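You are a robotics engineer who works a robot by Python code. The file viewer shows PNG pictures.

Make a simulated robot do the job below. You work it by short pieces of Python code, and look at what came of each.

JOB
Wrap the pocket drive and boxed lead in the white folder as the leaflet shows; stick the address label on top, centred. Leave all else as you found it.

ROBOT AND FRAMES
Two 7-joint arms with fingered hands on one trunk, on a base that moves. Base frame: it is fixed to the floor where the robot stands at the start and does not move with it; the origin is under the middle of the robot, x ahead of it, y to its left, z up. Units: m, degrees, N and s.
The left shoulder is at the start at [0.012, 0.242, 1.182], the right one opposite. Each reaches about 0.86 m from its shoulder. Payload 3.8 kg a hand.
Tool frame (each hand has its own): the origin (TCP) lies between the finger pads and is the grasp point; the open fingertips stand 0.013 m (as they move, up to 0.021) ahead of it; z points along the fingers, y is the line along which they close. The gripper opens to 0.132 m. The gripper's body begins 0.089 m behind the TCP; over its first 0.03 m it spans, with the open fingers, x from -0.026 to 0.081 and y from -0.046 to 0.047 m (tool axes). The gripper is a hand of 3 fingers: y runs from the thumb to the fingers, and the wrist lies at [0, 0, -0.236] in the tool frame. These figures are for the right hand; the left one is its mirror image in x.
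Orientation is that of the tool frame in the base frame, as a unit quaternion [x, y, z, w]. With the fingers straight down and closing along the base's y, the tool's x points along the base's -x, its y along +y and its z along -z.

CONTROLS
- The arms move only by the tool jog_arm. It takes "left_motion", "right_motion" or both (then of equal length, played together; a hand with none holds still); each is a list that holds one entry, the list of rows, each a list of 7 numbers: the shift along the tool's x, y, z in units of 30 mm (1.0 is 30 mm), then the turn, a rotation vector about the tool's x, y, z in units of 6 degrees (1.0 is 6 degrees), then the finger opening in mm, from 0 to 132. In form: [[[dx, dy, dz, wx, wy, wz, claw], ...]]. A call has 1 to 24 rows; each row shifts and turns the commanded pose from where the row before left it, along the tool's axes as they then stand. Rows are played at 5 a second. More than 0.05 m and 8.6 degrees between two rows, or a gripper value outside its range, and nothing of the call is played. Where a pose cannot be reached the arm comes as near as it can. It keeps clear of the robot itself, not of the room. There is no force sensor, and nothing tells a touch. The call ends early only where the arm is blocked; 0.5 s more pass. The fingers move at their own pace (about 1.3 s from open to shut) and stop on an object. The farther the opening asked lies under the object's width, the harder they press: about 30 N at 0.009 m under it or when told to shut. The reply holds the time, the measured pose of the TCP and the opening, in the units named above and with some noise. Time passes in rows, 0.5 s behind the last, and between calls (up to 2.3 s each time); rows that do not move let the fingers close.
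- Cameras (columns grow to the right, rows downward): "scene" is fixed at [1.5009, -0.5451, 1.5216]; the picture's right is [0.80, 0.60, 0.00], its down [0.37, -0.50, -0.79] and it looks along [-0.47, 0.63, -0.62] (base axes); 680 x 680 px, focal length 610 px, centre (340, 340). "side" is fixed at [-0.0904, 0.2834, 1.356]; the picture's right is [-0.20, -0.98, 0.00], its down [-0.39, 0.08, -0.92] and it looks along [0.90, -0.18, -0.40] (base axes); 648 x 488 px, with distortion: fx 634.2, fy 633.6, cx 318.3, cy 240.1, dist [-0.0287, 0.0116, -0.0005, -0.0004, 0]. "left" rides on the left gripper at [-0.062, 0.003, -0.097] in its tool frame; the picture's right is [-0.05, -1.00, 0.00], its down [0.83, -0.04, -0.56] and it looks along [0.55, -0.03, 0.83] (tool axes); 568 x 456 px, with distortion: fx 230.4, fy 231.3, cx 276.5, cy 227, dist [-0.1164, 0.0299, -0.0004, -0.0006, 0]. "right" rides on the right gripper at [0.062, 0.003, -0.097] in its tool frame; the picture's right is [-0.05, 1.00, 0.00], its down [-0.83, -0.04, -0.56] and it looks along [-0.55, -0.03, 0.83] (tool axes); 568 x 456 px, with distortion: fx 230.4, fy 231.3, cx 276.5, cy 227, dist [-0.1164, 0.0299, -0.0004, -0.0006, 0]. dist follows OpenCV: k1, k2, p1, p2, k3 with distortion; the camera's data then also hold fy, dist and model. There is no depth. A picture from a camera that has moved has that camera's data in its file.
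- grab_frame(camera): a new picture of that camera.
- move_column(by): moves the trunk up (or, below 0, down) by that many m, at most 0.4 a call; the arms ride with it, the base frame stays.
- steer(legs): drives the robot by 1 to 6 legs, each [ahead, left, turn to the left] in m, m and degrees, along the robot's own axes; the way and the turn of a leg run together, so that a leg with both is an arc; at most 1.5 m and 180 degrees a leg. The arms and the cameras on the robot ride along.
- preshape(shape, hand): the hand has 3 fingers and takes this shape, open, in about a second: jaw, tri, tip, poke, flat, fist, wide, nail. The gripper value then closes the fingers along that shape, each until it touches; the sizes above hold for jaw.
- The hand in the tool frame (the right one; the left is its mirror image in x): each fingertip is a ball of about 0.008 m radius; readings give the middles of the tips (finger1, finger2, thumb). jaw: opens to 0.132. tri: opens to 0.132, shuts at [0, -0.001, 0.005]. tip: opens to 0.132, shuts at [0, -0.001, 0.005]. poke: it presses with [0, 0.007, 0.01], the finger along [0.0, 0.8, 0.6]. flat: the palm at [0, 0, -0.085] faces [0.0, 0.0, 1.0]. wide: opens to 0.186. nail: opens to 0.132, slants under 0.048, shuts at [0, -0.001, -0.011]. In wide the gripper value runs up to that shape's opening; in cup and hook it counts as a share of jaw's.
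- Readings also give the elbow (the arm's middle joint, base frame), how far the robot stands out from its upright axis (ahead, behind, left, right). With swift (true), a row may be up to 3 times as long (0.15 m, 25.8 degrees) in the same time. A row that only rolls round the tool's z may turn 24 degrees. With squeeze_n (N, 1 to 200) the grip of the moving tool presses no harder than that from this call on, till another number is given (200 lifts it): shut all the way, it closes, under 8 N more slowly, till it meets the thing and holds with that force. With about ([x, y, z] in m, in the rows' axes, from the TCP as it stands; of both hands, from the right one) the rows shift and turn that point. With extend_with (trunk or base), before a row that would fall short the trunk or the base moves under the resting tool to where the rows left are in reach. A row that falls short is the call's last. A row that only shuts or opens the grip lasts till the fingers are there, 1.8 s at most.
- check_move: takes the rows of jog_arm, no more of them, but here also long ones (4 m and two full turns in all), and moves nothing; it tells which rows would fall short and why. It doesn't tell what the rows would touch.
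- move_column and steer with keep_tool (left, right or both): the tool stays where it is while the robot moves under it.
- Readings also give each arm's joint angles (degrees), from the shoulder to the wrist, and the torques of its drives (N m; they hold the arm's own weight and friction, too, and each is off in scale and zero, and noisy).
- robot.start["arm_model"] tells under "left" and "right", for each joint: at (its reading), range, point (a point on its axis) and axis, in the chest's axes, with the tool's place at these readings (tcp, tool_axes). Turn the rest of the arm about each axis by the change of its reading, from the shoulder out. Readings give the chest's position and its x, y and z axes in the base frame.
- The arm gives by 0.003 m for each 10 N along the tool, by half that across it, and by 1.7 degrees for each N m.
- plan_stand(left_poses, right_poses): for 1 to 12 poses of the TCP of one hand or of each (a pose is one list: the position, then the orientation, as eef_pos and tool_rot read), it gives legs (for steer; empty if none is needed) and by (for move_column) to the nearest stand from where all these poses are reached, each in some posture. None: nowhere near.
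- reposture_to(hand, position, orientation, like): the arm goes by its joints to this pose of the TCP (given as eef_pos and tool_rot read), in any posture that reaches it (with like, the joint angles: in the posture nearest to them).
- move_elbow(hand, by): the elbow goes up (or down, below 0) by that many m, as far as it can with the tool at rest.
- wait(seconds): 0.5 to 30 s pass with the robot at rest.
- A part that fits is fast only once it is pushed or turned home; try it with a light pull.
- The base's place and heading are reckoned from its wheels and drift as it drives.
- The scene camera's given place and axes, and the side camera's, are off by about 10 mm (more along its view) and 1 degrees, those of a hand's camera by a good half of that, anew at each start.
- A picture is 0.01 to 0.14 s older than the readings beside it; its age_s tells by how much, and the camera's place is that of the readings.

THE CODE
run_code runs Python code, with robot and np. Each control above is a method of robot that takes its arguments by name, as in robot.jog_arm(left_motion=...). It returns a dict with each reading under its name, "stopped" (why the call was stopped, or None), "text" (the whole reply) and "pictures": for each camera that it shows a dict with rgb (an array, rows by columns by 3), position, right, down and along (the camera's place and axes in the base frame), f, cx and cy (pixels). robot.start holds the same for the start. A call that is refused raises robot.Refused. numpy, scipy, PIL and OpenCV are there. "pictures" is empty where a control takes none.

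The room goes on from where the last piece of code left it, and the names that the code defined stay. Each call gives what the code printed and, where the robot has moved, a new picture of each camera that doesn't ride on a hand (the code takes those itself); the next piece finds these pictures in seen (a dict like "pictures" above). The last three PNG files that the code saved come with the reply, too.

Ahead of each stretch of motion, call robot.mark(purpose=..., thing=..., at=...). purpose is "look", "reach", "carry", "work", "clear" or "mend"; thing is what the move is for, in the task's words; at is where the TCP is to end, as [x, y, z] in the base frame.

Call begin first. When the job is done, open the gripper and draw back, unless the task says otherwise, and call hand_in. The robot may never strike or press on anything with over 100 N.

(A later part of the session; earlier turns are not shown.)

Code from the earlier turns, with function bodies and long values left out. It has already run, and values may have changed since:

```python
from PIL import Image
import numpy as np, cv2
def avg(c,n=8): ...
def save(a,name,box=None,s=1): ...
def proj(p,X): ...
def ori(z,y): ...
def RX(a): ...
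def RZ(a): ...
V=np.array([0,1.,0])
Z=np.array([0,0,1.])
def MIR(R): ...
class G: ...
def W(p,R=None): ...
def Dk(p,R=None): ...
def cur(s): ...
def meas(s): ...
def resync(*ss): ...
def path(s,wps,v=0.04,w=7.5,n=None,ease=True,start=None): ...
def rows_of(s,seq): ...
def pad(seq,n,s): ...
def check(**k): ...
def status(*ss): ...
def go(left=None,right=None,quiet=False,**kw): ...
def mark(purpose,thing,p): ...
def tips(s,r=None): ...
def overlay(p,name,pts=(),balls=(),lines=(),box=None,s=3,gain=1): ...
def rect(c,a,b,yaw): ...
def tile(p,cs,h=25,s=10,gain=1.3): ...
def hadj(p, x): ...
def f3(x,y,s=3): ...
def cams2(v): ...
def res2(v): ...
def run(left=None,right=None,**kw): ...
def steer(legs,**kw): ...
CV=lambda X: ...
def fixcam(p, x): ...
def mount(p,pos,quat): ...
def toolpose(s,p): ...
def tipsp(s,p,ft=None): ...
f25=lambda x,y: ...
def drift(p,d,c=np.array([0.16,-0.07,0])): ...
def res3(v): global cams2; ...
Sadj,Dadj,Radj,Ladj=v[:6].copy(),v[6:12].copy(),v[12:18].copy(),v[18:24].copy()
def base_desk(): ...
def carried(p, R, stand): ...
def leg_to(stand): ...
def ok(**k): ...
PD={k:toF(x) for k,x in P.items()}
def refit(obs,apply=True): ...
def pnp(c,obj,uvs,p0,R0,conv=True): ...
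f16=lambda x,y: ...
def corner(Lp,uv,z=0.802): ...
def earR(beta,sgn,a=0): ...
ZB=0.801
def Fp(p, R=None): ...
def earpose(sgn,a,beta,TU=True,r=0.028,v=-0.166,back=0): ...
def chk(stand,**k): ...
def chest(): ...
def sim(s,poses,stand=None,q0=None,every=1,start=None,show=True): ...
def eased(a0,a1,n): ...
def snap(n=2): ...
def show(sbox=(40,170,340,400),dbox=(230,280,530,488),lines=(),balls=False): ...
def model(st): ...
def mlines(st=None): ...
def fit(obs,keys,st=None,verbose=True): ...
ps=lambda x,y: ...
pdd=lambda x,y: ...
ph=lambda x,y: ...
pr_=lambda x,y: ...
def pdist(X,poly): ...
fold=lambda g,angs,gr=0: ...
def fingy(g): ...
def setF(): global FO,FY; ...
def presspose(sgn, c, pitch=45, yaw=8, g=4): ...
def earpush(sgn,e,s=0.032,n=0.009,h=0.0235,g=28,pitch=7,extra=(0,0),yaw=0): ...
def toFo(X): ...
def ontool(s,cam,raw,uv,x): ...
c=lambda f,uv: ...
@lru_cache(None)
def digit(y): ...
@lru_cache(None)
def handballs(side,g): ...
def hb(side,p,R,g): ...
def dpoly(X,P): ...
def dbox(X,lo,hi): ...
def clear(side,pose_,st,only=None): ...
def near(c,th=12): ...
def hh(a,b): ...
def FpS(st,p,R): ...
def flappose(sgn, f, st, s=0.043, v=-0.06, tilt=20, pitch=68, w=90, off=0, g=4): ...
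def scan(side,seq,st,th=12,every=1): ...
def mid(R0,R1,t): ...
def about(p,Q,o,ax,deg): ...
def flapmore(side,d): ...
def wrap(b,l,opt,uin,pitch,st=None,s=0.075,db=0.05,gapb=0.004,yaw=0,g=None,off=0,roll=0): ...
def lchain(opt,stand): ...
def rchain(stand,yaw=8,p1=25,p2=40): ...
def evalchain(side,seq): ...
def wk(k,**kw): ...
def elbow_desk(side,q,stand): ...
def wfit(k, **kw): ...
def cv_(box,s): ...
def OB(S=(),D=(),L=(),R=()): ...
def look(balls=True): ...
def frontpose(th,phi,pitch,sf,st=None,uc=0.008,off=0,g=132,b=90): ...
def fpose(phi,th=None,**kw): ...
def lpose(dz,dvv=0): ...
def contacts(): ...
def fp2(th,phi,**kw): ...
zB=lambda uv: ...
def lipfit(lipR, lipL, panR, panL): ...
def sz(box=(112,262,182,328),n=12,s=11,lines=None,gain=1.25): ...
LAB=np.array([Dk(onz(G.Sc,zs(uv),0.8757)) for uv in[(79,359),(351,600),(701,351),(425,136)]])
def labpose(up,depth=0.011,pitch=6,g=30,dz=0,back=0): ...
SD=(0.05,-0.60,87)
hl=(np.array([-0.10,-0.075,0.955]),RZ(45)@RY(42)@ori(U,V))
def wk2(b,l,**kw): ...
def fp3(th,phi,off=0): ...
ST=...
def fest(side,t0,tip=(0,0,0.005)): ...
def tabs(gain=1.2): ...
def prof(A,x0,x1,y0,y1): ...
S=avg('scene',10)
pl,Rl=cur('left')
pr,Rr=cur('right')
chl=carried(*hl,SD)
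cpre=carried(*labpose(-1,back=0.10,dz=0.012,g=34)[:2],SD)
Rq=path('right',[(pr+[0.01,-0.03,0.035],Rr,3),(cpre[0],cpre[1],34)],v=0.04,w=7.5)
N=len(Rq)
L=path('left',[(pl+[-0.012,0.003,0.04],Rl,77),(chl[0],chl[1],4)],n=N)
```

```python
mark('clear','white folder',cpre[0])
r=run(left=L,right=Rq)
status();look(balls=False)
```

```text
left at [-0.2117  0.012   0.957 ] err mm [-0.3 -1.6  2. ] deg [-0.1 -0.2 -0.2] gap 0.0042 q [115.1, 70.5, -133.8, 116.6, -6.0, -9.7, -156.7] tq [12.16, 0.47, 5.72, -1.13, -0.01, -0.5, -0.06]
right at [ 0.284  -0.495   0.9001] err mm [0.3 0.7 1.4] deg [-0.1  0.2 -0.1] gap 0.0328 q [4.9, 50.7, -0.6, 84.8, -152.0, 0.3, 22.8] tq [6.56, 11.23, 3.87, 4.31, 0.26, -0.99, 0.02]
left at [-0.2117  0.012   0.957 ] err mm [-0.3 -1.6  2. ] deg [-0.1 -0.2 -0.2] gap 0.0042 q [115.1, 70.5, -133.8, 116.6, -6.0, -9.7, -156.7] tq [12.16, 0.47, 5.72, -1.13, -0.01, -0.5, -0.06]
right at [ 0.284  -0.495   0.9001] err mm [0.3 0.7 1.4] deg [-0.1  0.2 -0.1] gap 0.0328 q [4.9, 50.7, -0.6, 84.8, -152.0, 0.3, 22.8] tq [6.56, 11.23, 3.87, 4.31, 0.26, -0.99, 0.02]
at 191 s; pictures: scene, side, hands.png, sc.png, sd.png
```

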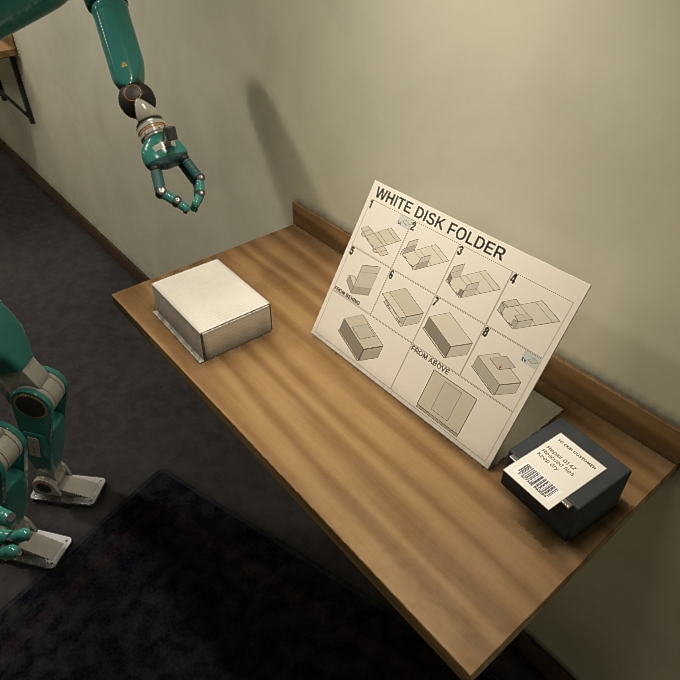

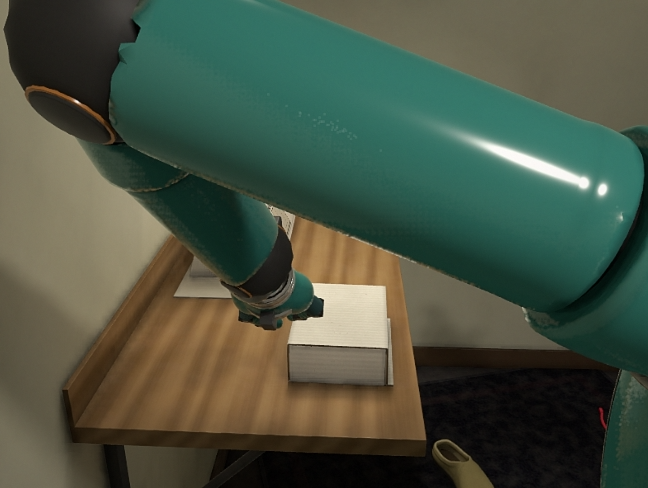

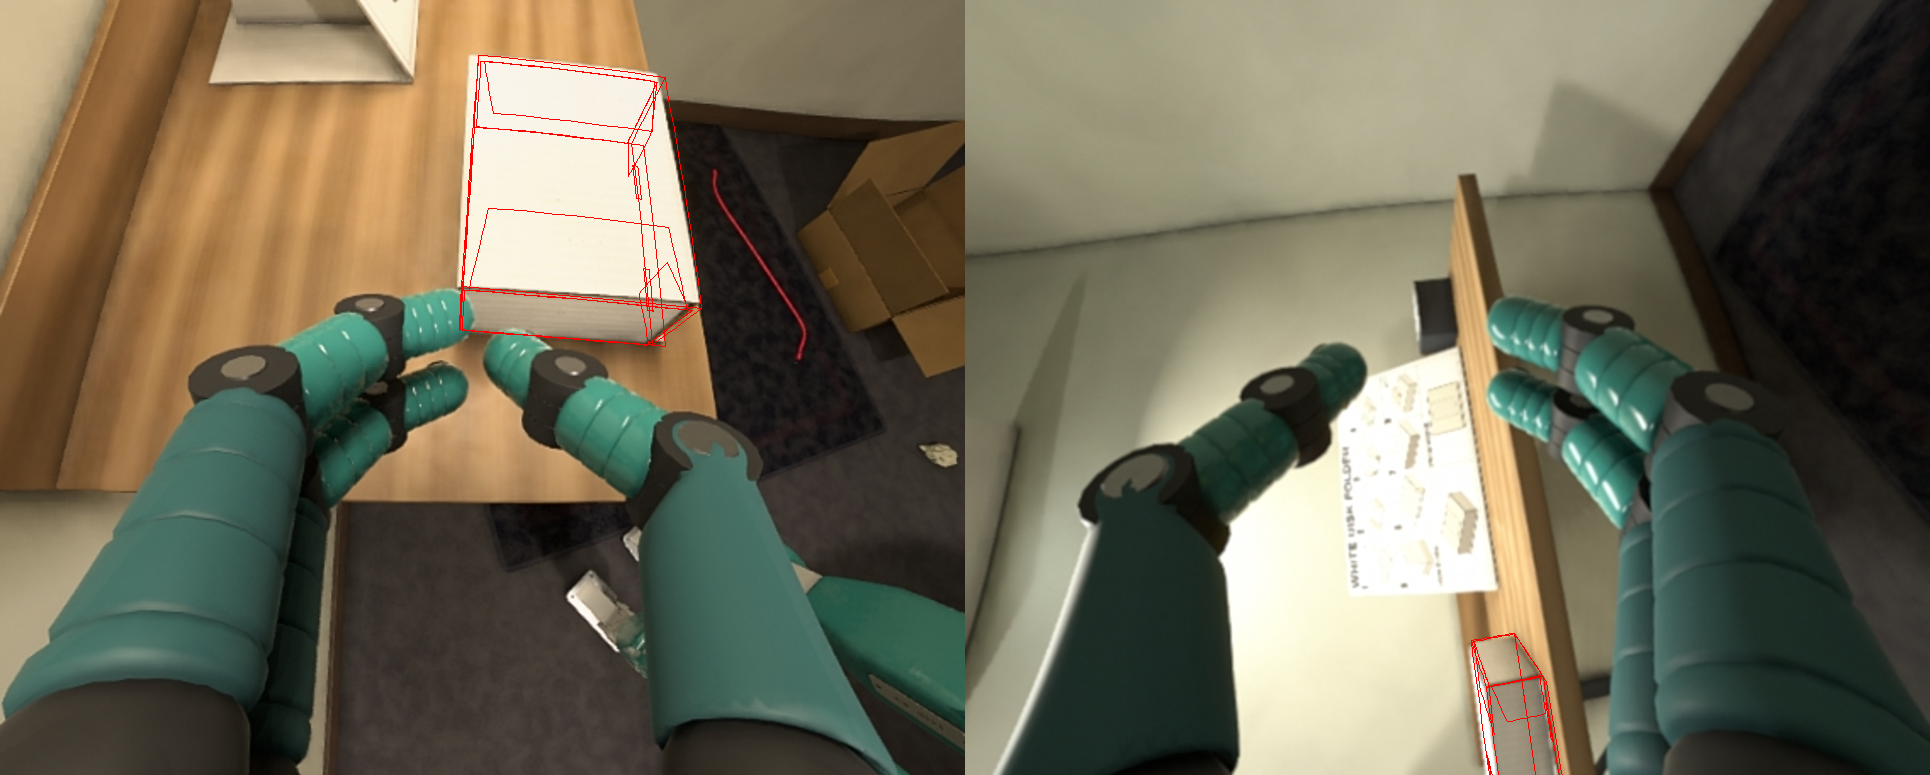

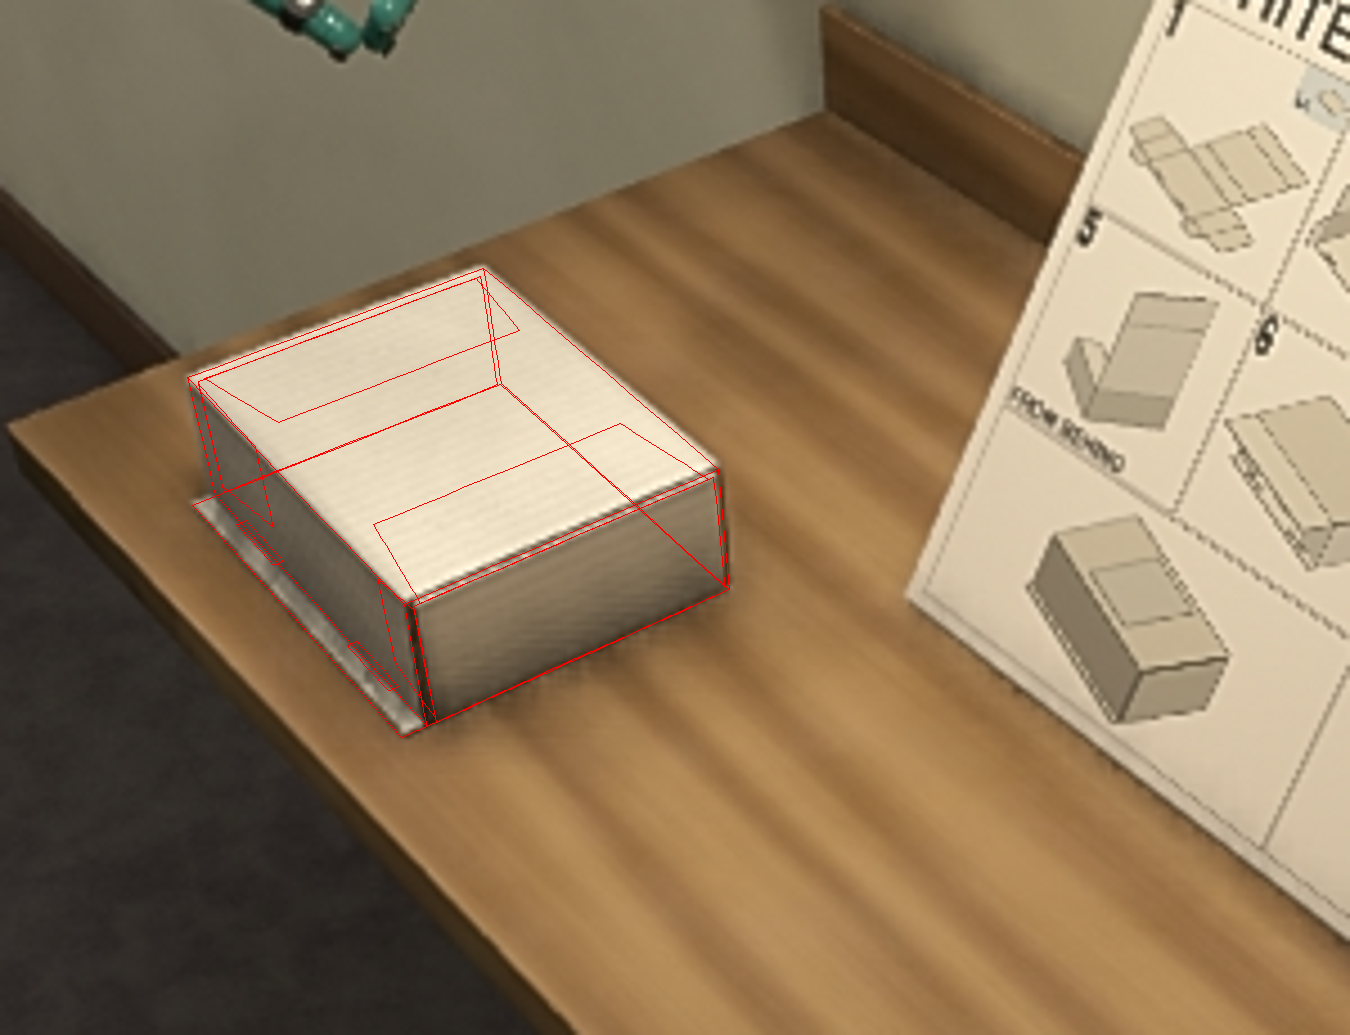

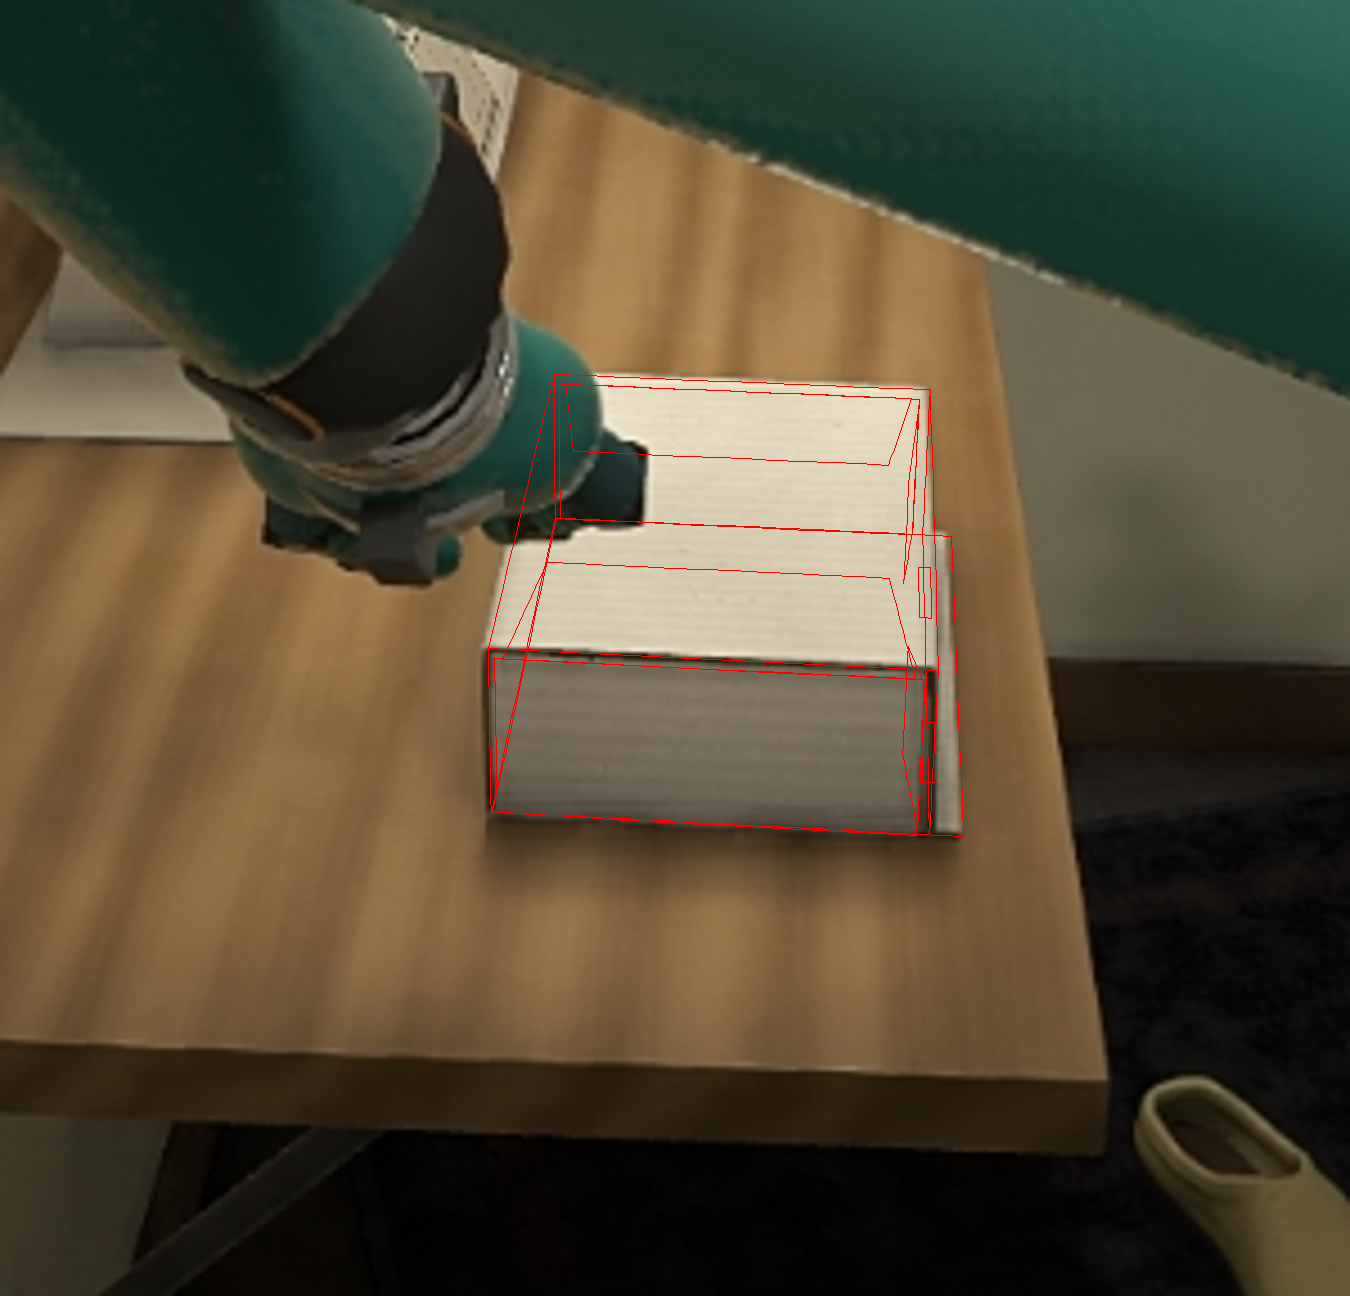

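```python
print([k for k in G.last.keys()])
u0,v0,h0=base_desk();leg=leg_to(SD)
def stand_at(t):
    th=np.radians(leg[2]*t)
    d=np.array([[np.sin(th),-(1-np.cos(th))],[1-np.cos(th),np.sin(th)]])@np.array(leg[:2])/np.radians(leg[2])
    q=RZ(h0)@[d[0],d[1],0];return (u0+q[0],v0+q[1],h0+leg[2]*t)
def ride(p,st): return RZ(st[2]-h0)@(np.array(p)-[u0,v0,0])+[st[0],st[1],0]
el={s:Dk(np.array(G.last[s+'_elbow'])) for s in ['left','right']}
for t in np.linspace(0,1,11):
    st=stand_at(t)
    pl_,Rl_=cur('left');pr_,Rr_=cur('right')
    M=RZ(st[2]-h0)
    print(np.round(st,3),'elL',np.round(ride(el['left'],st),2),'elR',np.round(ride(el['right'],st),2),'L',np.round(ride(pl_,st),3),'R',np.round(ride(pr_,st),3),near(clear('left',(ride(pl_,st),M@Rl_,4),ST),40),near(clear('right',(ride(pr_,st),M@Rr_,34),ST),40))
print(G.last['stands out'])
print([ (j.get('range')) for j in robot.start['arm_model']['right']['joints']] if 'joints' in robot.start['arm_model']['right'] else robot.start['arm_model']['right'])
```

```text
['stopped', 'text', 'time_s', 'left_eef_pos', 'left_tool_rot', 'left_finger_gap', 'left_shape', 'left_fingertips', 'left_joint angles', 'left_joint torques', 'left_elbow', 'right_eef_pos', 'right_tool_rot', 'right_finger_gap', 'right_shape', 'right_fingertips', 'right_joint angles', 'right_joint torques', 'right_elbow', "left joints allow a turn about the tool's z of", "right joints allow a turn about the tool's z of", 'trunk travel left (down, up)', 'robot x, y, heading', 'stands out', 'chest position', 'chest axes', 'pictures']
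[-0.487 -0.458 40.738] elL [-0.6   0.04  1.33] elR [-0.14 -0.81  0.98] L [-0.211  0.014  0.955] R [ 0.284 -0.496  0.899] {} {}
[-0.441 -0.491 45.364] elL [-0.6  -0.01  1.33] elR [-0.07 -0.81  0.98] L [-0.204  0.001  0.955] R [ 0.331 -0.467  0.899] {} {}
[-0.392 -0.52  49.99 ] elL [-0.59 -0.05  1.33] elR [ 0.   -0.81  0.98] L [-0.195 -0.011  0.955] R [ 0.375 -0.434  0.899] {} {}
[-0.341 -0.546 54.617] elL [-0.57 -0.09  1.33] elR [ 0.08 -0.8   0.98] L [-0.186 -0.022  0.955] R [ 0.417 -0.398  0.899] {} {}
[-0.288 -0.567 59.243] elL [-0.55 -0.13  1.33] elR [ 0.15 -0.79  0.98] L [-0.176 -0.033  0.955] R [ 0.455 -0.358  0.899] {} {}
[-0.233 -0.584 63.869] elL [-0.53 -0.17  1.33] elR [ 0.22 -0.77  0.98] L [-0.165 -0.042  0.955] R [ 0.491 -0.316  0.899] {} {}
[-0.177 -0.596 68.495] elL [-0.51 -0.21  1.33] elR [ 0.29 -0.75  0.98] L [-0.153 -0.051  0.955] R [ 0.522 -0.271  0.899] {} {}
[-0.121 -0.604 73.121] elL [-0.48 -0.25  1.33] elR [ 0.36 -0.72  0.98] L [-0.141 -0.058  0.955] R [ 0.55  -0.223  0.899] {} {}
[-0.064 -0.607 77.748] elL [-0.45 -0.28  1.33] elR [ 0.42 -0.68  0.98] L [-0.127 -0.065  0.955] R [ 0.574 -0.174  0.899] {} {}
[-0.007 -0.606 82.374] elL [-0.42 -0.31  1.33] elR [ 0.48 -0.64  0.98] L [-0.114 -0.071  0.955] R [ 0.594 -0.122  0.899] {} {}
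[ 0.05 -0.6  87.  ] elL [-0.39 -0.34  1.33] elR [ 0.54 -0.59  0.98] L [-0.1   -0.075  0.955] R [ 0.61  -0.069  0.899] {} {}
[0.579, 0.28, 0.528, 0.617]
{'at': [99.17, 33.54, -75.66, 90.08, 96.48, -88.4, -13.03], 'range': [[-66.0, 170.0], [-23.0, 147.0], [-147.0, 147.0], [2.0, 144.0], [-164.0, 164.0], [-115.0, 115.0], [-172.0, 172.0]], 'point': [[0.02, -0.1739, 0.0], [0.0401, -0.2359, 0.0226], [0.1318, -0.2576, 0.0448], [0.3523, -0.2793, 0.0965], [0.4021, -0.1932, 0.1033], [0.4484, 0.0038, 0.1033], [0.4551, 0.0039, 0.0487]], 'axis': [[0.0, -0.9553, 0.2955], [0.1593, -0.2917, -0.9431], [0.9473, -0.2238, 0.2292], [-0.2232, 0.0523, 0.9734], [0.2286, 0.9735, 0.0001], [0.9667, -0.227, 0.1179], [0.1211, 0.0003, -0.9926]], 'slides': [False, False, False, False, False, False, False], 'tcp': [0.477, 0.0039, -0.1313], 'tool_axes': [[-0.9926, 0.0015, -0.1211], [0.0015, 1.0, 0.0005], [0.1211, 0.0003, -0.9926]]}
at 191 s; pictures: none, as the robot has not moved
```

```python
def placepose(pitch=19,depth=0.011,h=0.0,g=0,st=None,Llen=0.115):
    # far end of the label on the lid (h above it), label rigid
    c=np.array([0,-0.0698,0.865-ZB])
    far=c+[0,Llen/2,h]
    Q=RX(-pitch)@ori(V,-Z)
    p=far-Q@[0,0,Llen-depth+0.005]
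    return (*Fp(p,Q),g)
pp=placepose();print(pp)
seq=[labpose(-1,pitch=3),labpose(-1,pitch=3,back=0.10,dz=0.02),(np.array([0.3,-0.16,0.95]),RZ(10)@RX(-12)@ori(V,-Z),0),placepose(h=0.03),pp]
cs=[(*carried(p,R,SD),30) for p,R,g in seq]
print(robot.check_move(right_motion=[rows_of('right',cs)])['text'])
sim('right',seq,stand=SD)
```

```text
(array([-0.041 , -0.1038,  0.9005]), array([[ 0.9995, -0.0107,  0.0311],
       [-0.0328, -0.3254,  0.945 ],
       [ 0.    , -0.9455, -0.3256]]), 0)
every row is in reach
right fingertips at the last pose, as now bent (base frame): [[0.608, 0.114, 0.877], [0.597, 0.135, 0.877], [0.617, 0.131, 0.926]]
r 0 [  30   50  -23   53 -143  -16   20] 
r 1 [   5   51   -2   83 -134   -5    5] 
r 2 [  -5    9    2  135 -156   45  -11] 
r 3 [ -66  -23  -62  114 -164   21  -69] MISS 0.375
r 4 [ -66  -23  -54  111 -164   17  -75] MISS 0.380
at 191 s; pictures: scene, side
```

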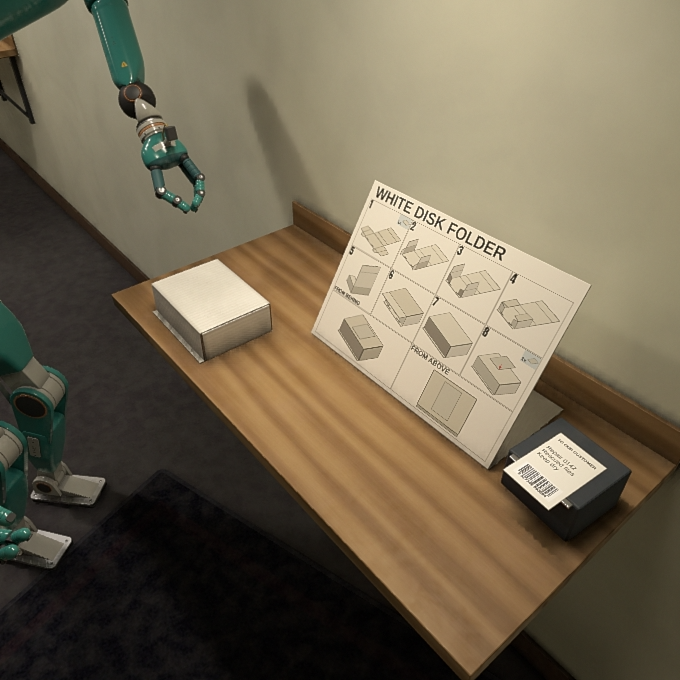

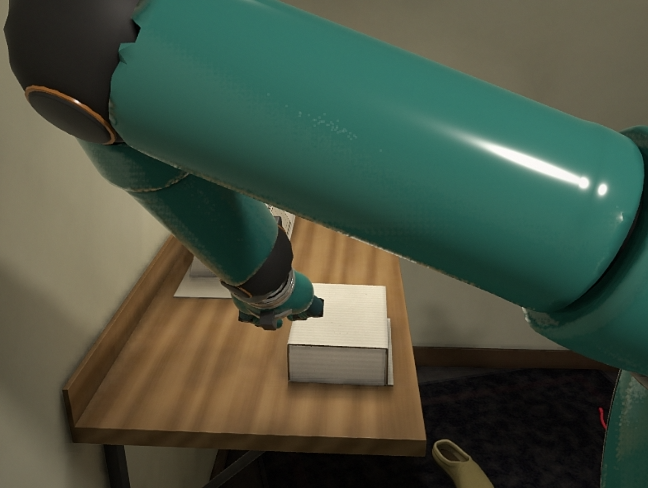

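```python
mark('reach','address label',labpose(-1,back=0.10,dz=0.012,g=34)[0])
steer([leg_to(SD)])
status();print(base_desk())
snap(4)
def big(cam,name,pts=None,s=3,box=None):
    im=np.clip(np.array(cam['rgb'],float),0,255).astype(np.uint8)
    x0,y0,x1,y1=box or (0,0,im.shape[1],im.shape[0])
    im=cv2.resize(im[y0:y1,x0:x1],None,fx=s,fy=s,interpolation=cv2.INTER_CUBIC)
    for P in (pts or []):
        P=np.array(P);
        if len(P)>1:
            Q=np.concatenate([np.linspace(a,b,12) for a,b in zip(P,np.roll(P,-1,0))])
        else: Q=P
        uv=(proj(cam,np.array([W(q) for q in Q]))-[x0,y0]+0.5)*s-0.5
        if len(P)>1: cv2.polylines(im,[np.round(uv).astype(np.int32)],True,(255,0,0),1)
        else: cv2.drawMarker(im,tuple(np.round(uv[0]).astype(int)),(255,0,0),0,12,1)
    Image.fromarray(im).save(name)
LAB3=np.array([[*p[:2],0.8757] for p in LAB])
def lidpoly(st=None):
    m=model(st or ST)[0];return np.array([m[k] for k in ['b1L','b1R','l1R','l1L']])
print(lidpoly())
big(G.Rc,'r.png',[LAB3]);big(G.Lc,'l.png',[lidpoly()]);big(G.Sc,'s.png',[LAB3],s=6,box=(420,400,680,660))
```

```text
None [0.6935, -0.4648, 71.0] [0.579, 0.28, 0.528, 0.616]
left at [-0.0923 -0.0688  0.9577] err mm [0. 0. 0.] deg [0. 0. 0.] gap 0.0038 q [115.2, 70.4, -133.8, 116.5, -6.0, -9.6, -156.6] tq [12.74, 0.85, 6.03, -1.3, -0.08, -0.51, -0.12]
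right at [ 0.6164 -0.0679  0.9   ] err mm [0. 0. 0.] deg [0. 0. 0.] gap 0.0328 q [4.9, 50.7, -0.7, 84.8, -152.0, 0.3, 22.8] tq [7.06, 11.67, 4.13, 4.87, 0.19, -0.86, -0.04]
(np.float64(0.0502387592336569), np.float64(-0.593597265928906), np.float64(86.33799788846908))
[[-0.1346  0.0162  0.8635]
 [ 0.0603  0.0098  0.8635]
 [ 0.0556 -0.1326  0.8635]
 [-0.1393 -0.1262  0.8635]]
at 196 s; pictures: scene, side, r.png, l.png, s.png
```

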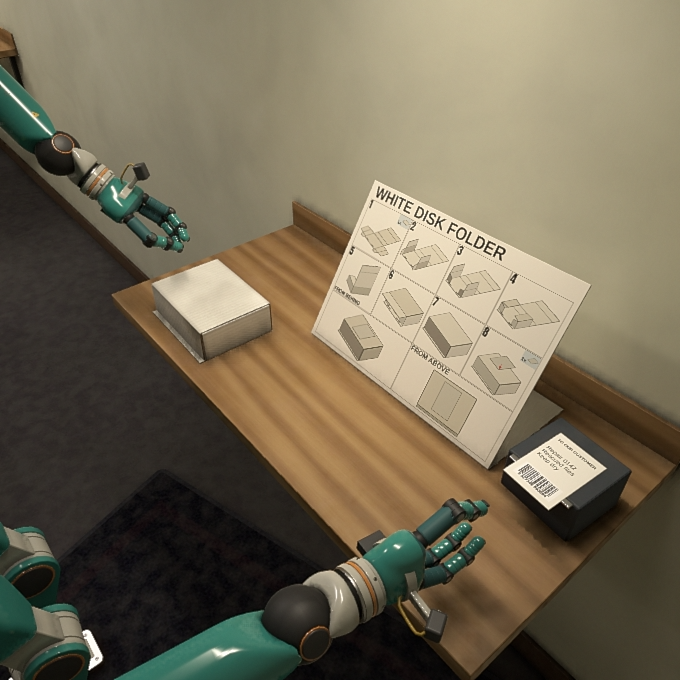

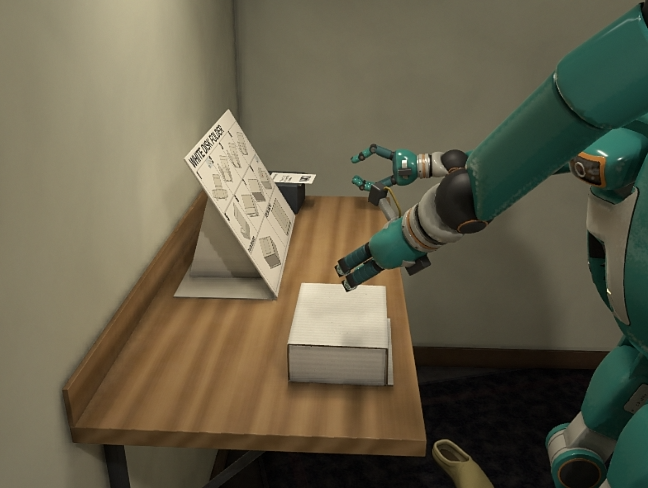

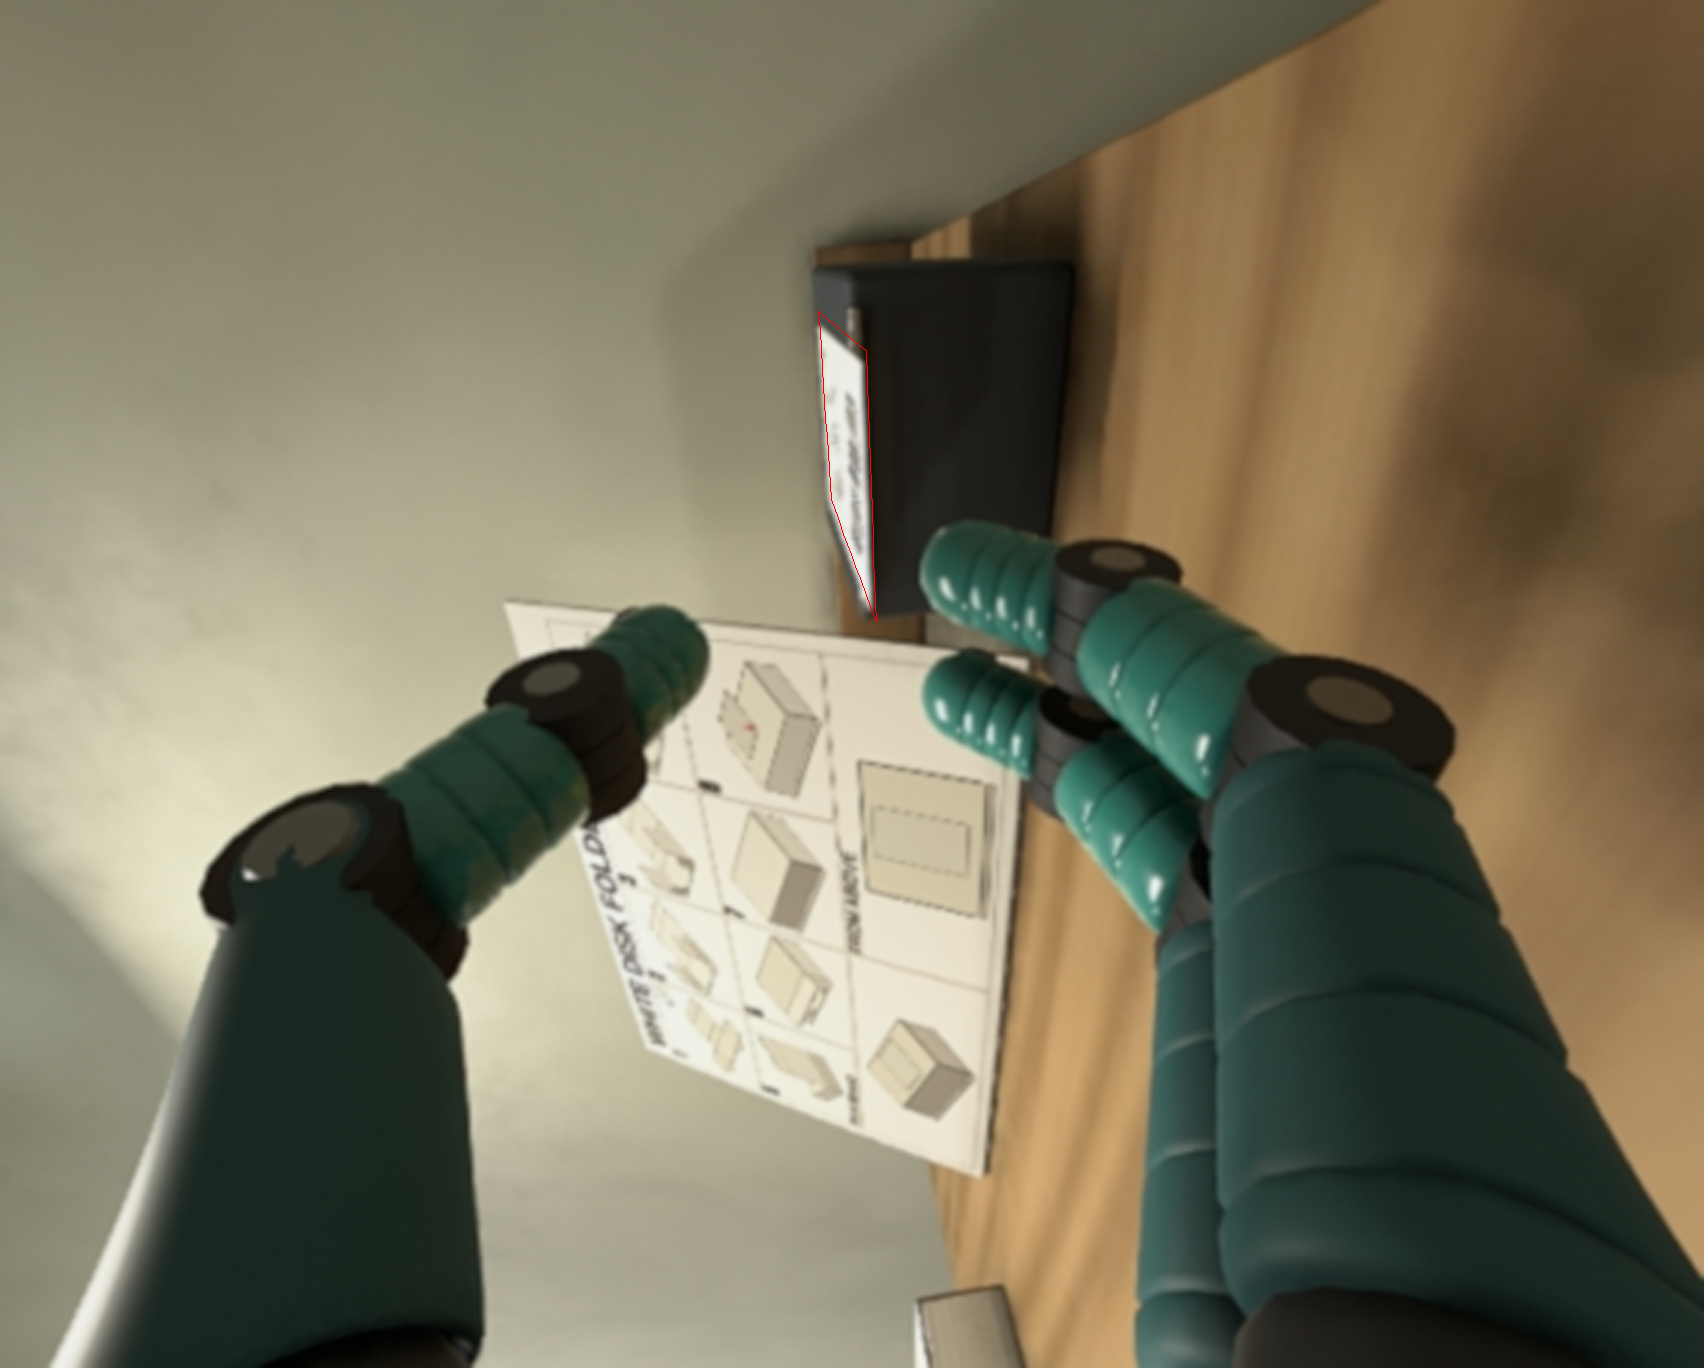

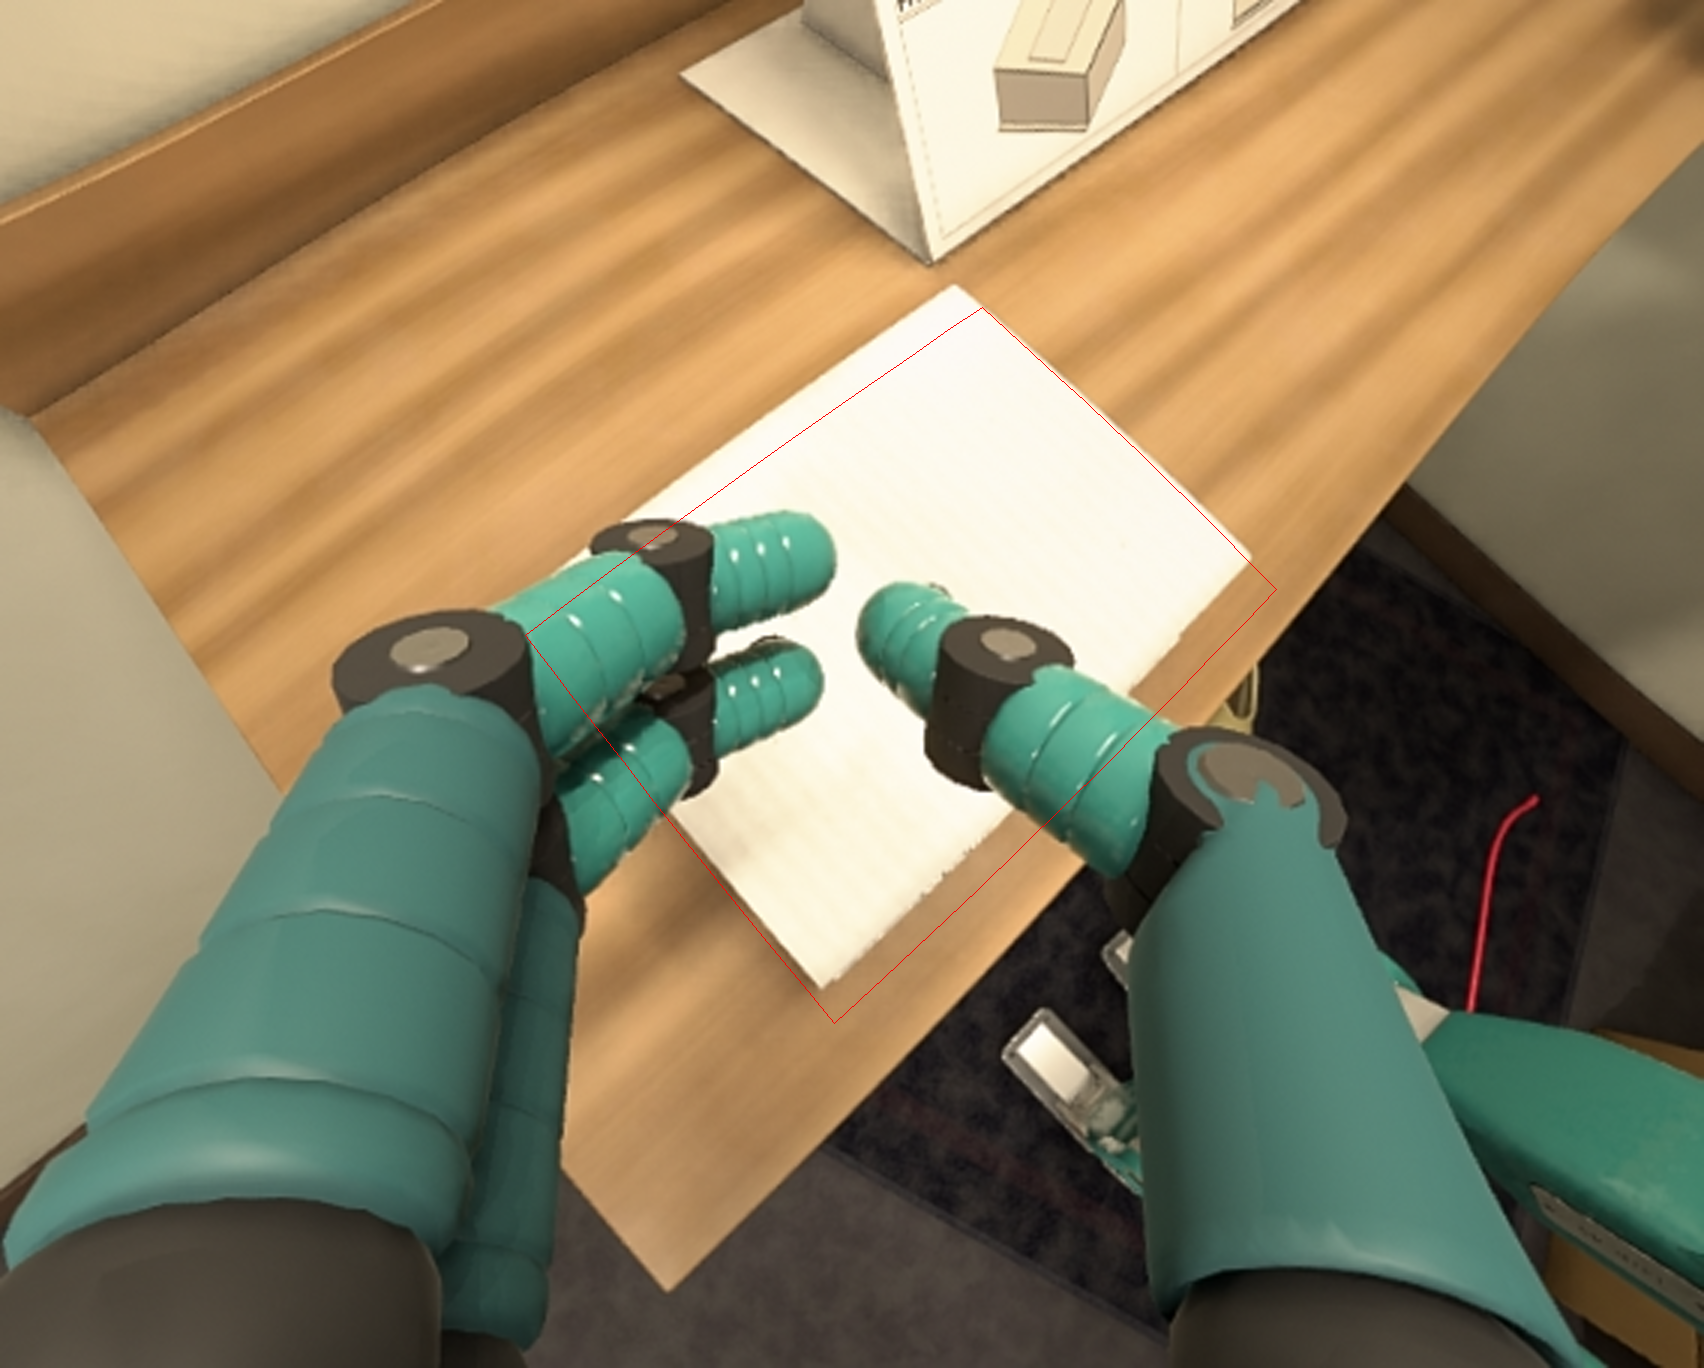

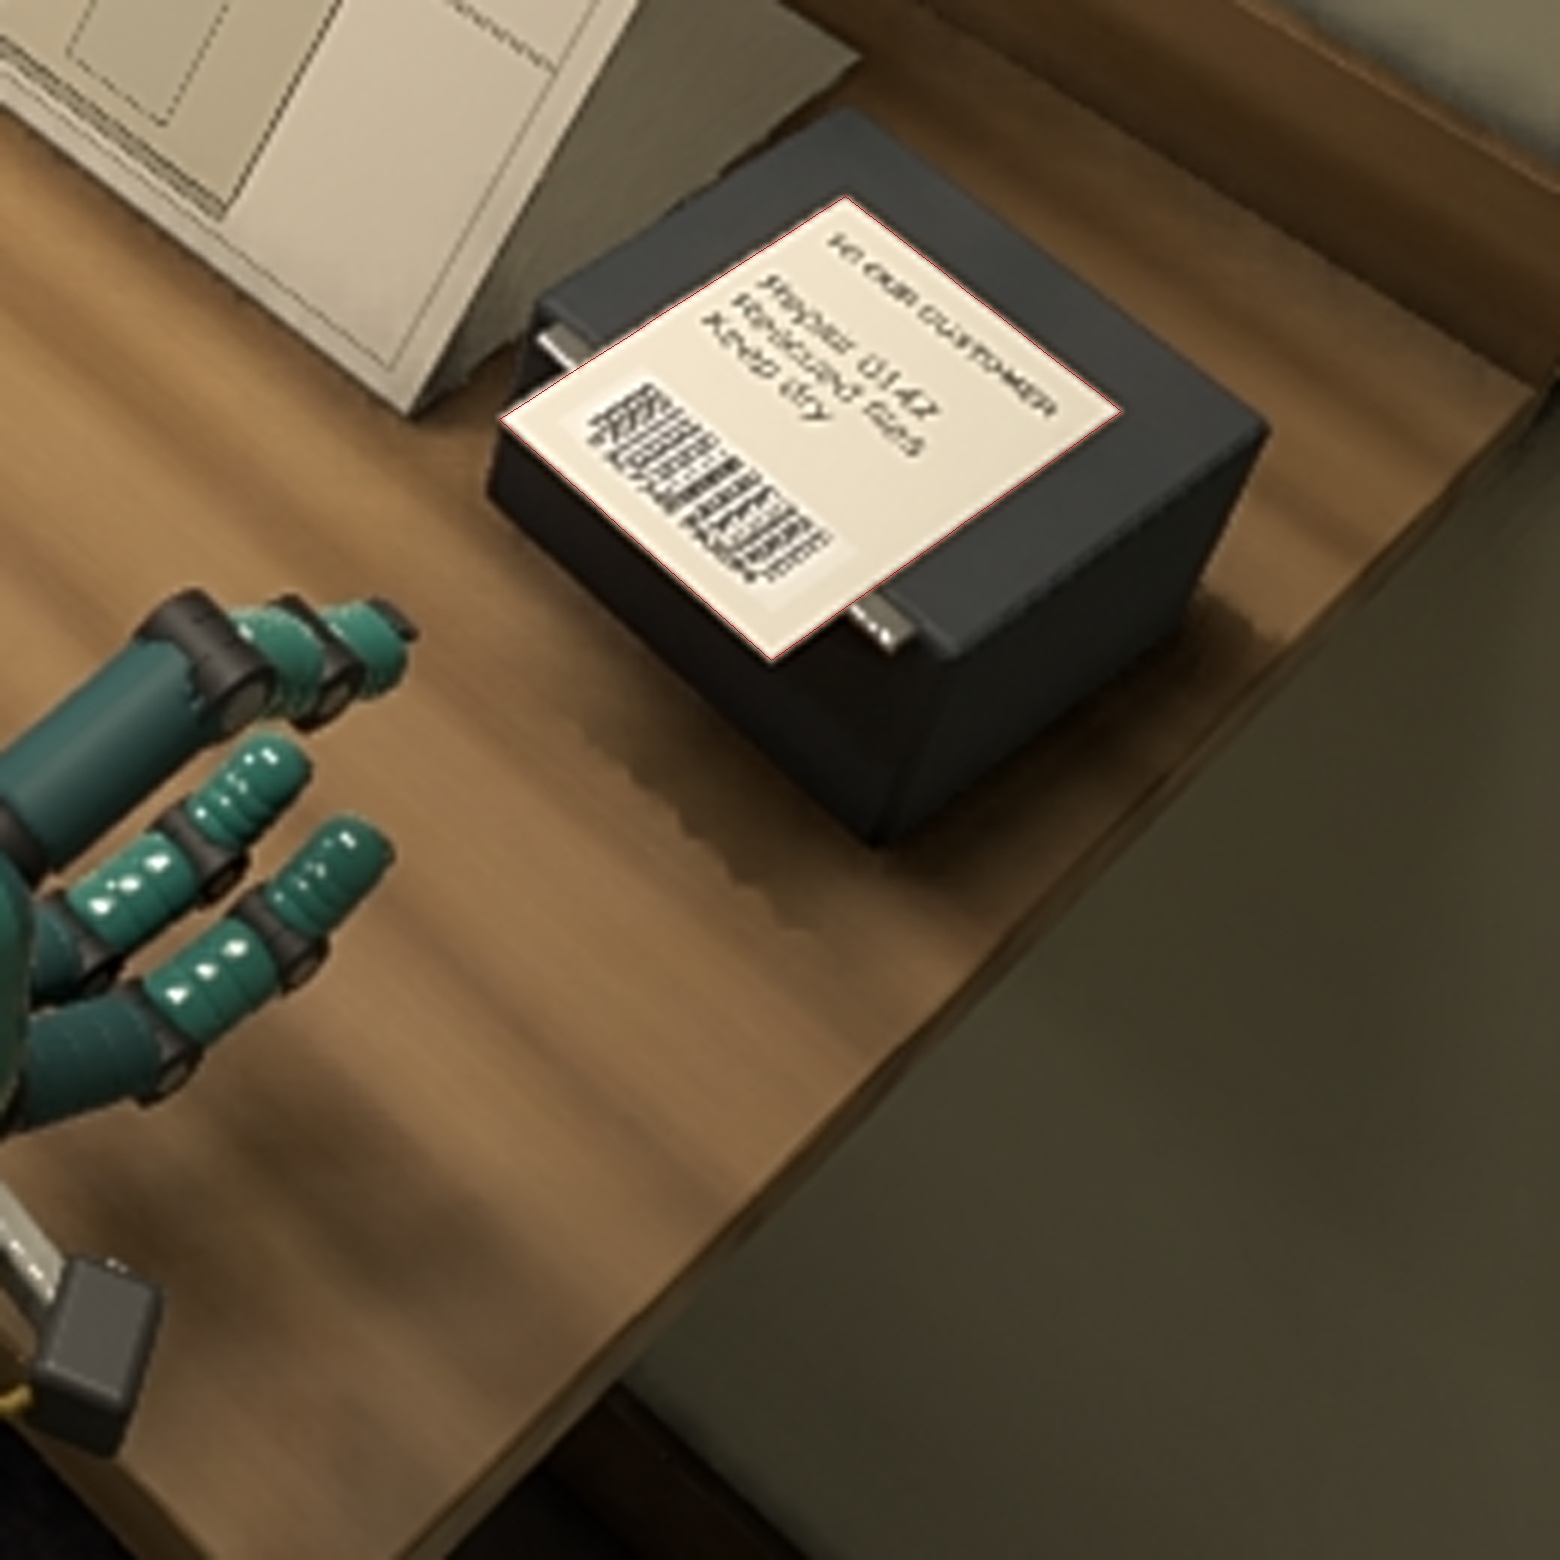

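```python
print({k:np.round(v,4) for k,v in PD.items()})
print(Ladj,Radj)
big(G.Rc,'r.png',None,s=10,box=(255,80,375,225))
big(G.Dc,'d.png',[lidpoly()],s=8,box=(270,230,430,400))
big(G.Sc,'s.png',[lidpoly()],s=8,box=(130,200,290,375))
```

```text
{'Ntop_f': array([-0.2116, -0.1253,  0.8021]), 'Ntop_b': array([-0.2117, -0.0122,  0.802 ]), 'Nwall_b': array([-0.1574, -0.0008,  0.8021]), 'Nbase_b': array([-0.0981,  0.0006,  0.8022]), 'Near_t': array([-0.143 , -0.178 ,  0.8022]), 'Near_b': array([-0.1007, -0.1776,  0.8021]), 'Nbase_f': array([-0.097 , -0.1517,  0.8022]), 'Fbase_f': array([ 0.0959, -0.1514,  0.8021]), 'Fear_b': array([ 0.1001, -0.1776,  0.8022]), 'Fear_t': array([ 0.143 , -0.1773,  0.8022]), 'Ftop_f': array([ 0.211 , -0.125 ,  0.8023]), 'Ftop_b': array([ 0.2103, -0.0116,  0.8023]), 'Fwall_b': array([ 0.156 , -0.0007,  0.802 ]), 'Fbase_b': array([ 0.0981, -0.0006,  0.8021]), 'Nend': array([-0.0983,  0.2658,  0.8023]), 'desk_nf': array([-0.2518, -0.174 ,  0.7996]), 'desk_ff': array([ 0.7133, -0.1748,  0.7996]), 'lf_tl': array([0.1132, 0.2134, 1.0651]), 'lf_tr': array([0.5353, 0.2156, 1.0658]), 'lf_bl': array([0.1175, 0.0619, 0.8041]), 'lead1': array([ 0.4542, -0.0501,  0.8143]), 'lead2': array([ 0.481 , -0.0063,  0.814 ]), 'lead3': array([ 0.5723, -0.0613,  0.8153]), 'lead4': array([ 0.545 , -0.1074,  0.8164]), 'lab1': array([0.5808, 0.0268, 0.8753]), 'lab2': array([0.6567, 0.0203, 0.8761]), 'lab3': array([0.667 , 0.1345, 0.8758]), 'dl1': array([-0.1715,  0.1805,  0.8191]), 'dl2': array([-0.1748,  0.1099,  0.8192]), 'dl3': array([-0.2058,  0.1104,  0.8192]), 'dl4': array([-0.2019,  0.1818,  0.8194]), 'e1': array([-0.1699,  0.2522,  0.821 ]), 'e2': array([-0.1688,  0.1824,  0.8209]), 'e3': array([-0.1989,  0.1822,  0.8213]), 'e4': array([-0.1994,  0.2518,  0.823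 ])}
[-0.0018  0.0042  0.0072  0.0057  0.0005 -0.0144] [ 0.0021 -0.      0.0082 -0.0091  0.0011  0.0173]
at 196 s; pictures: r.png, d.png, s.png
```

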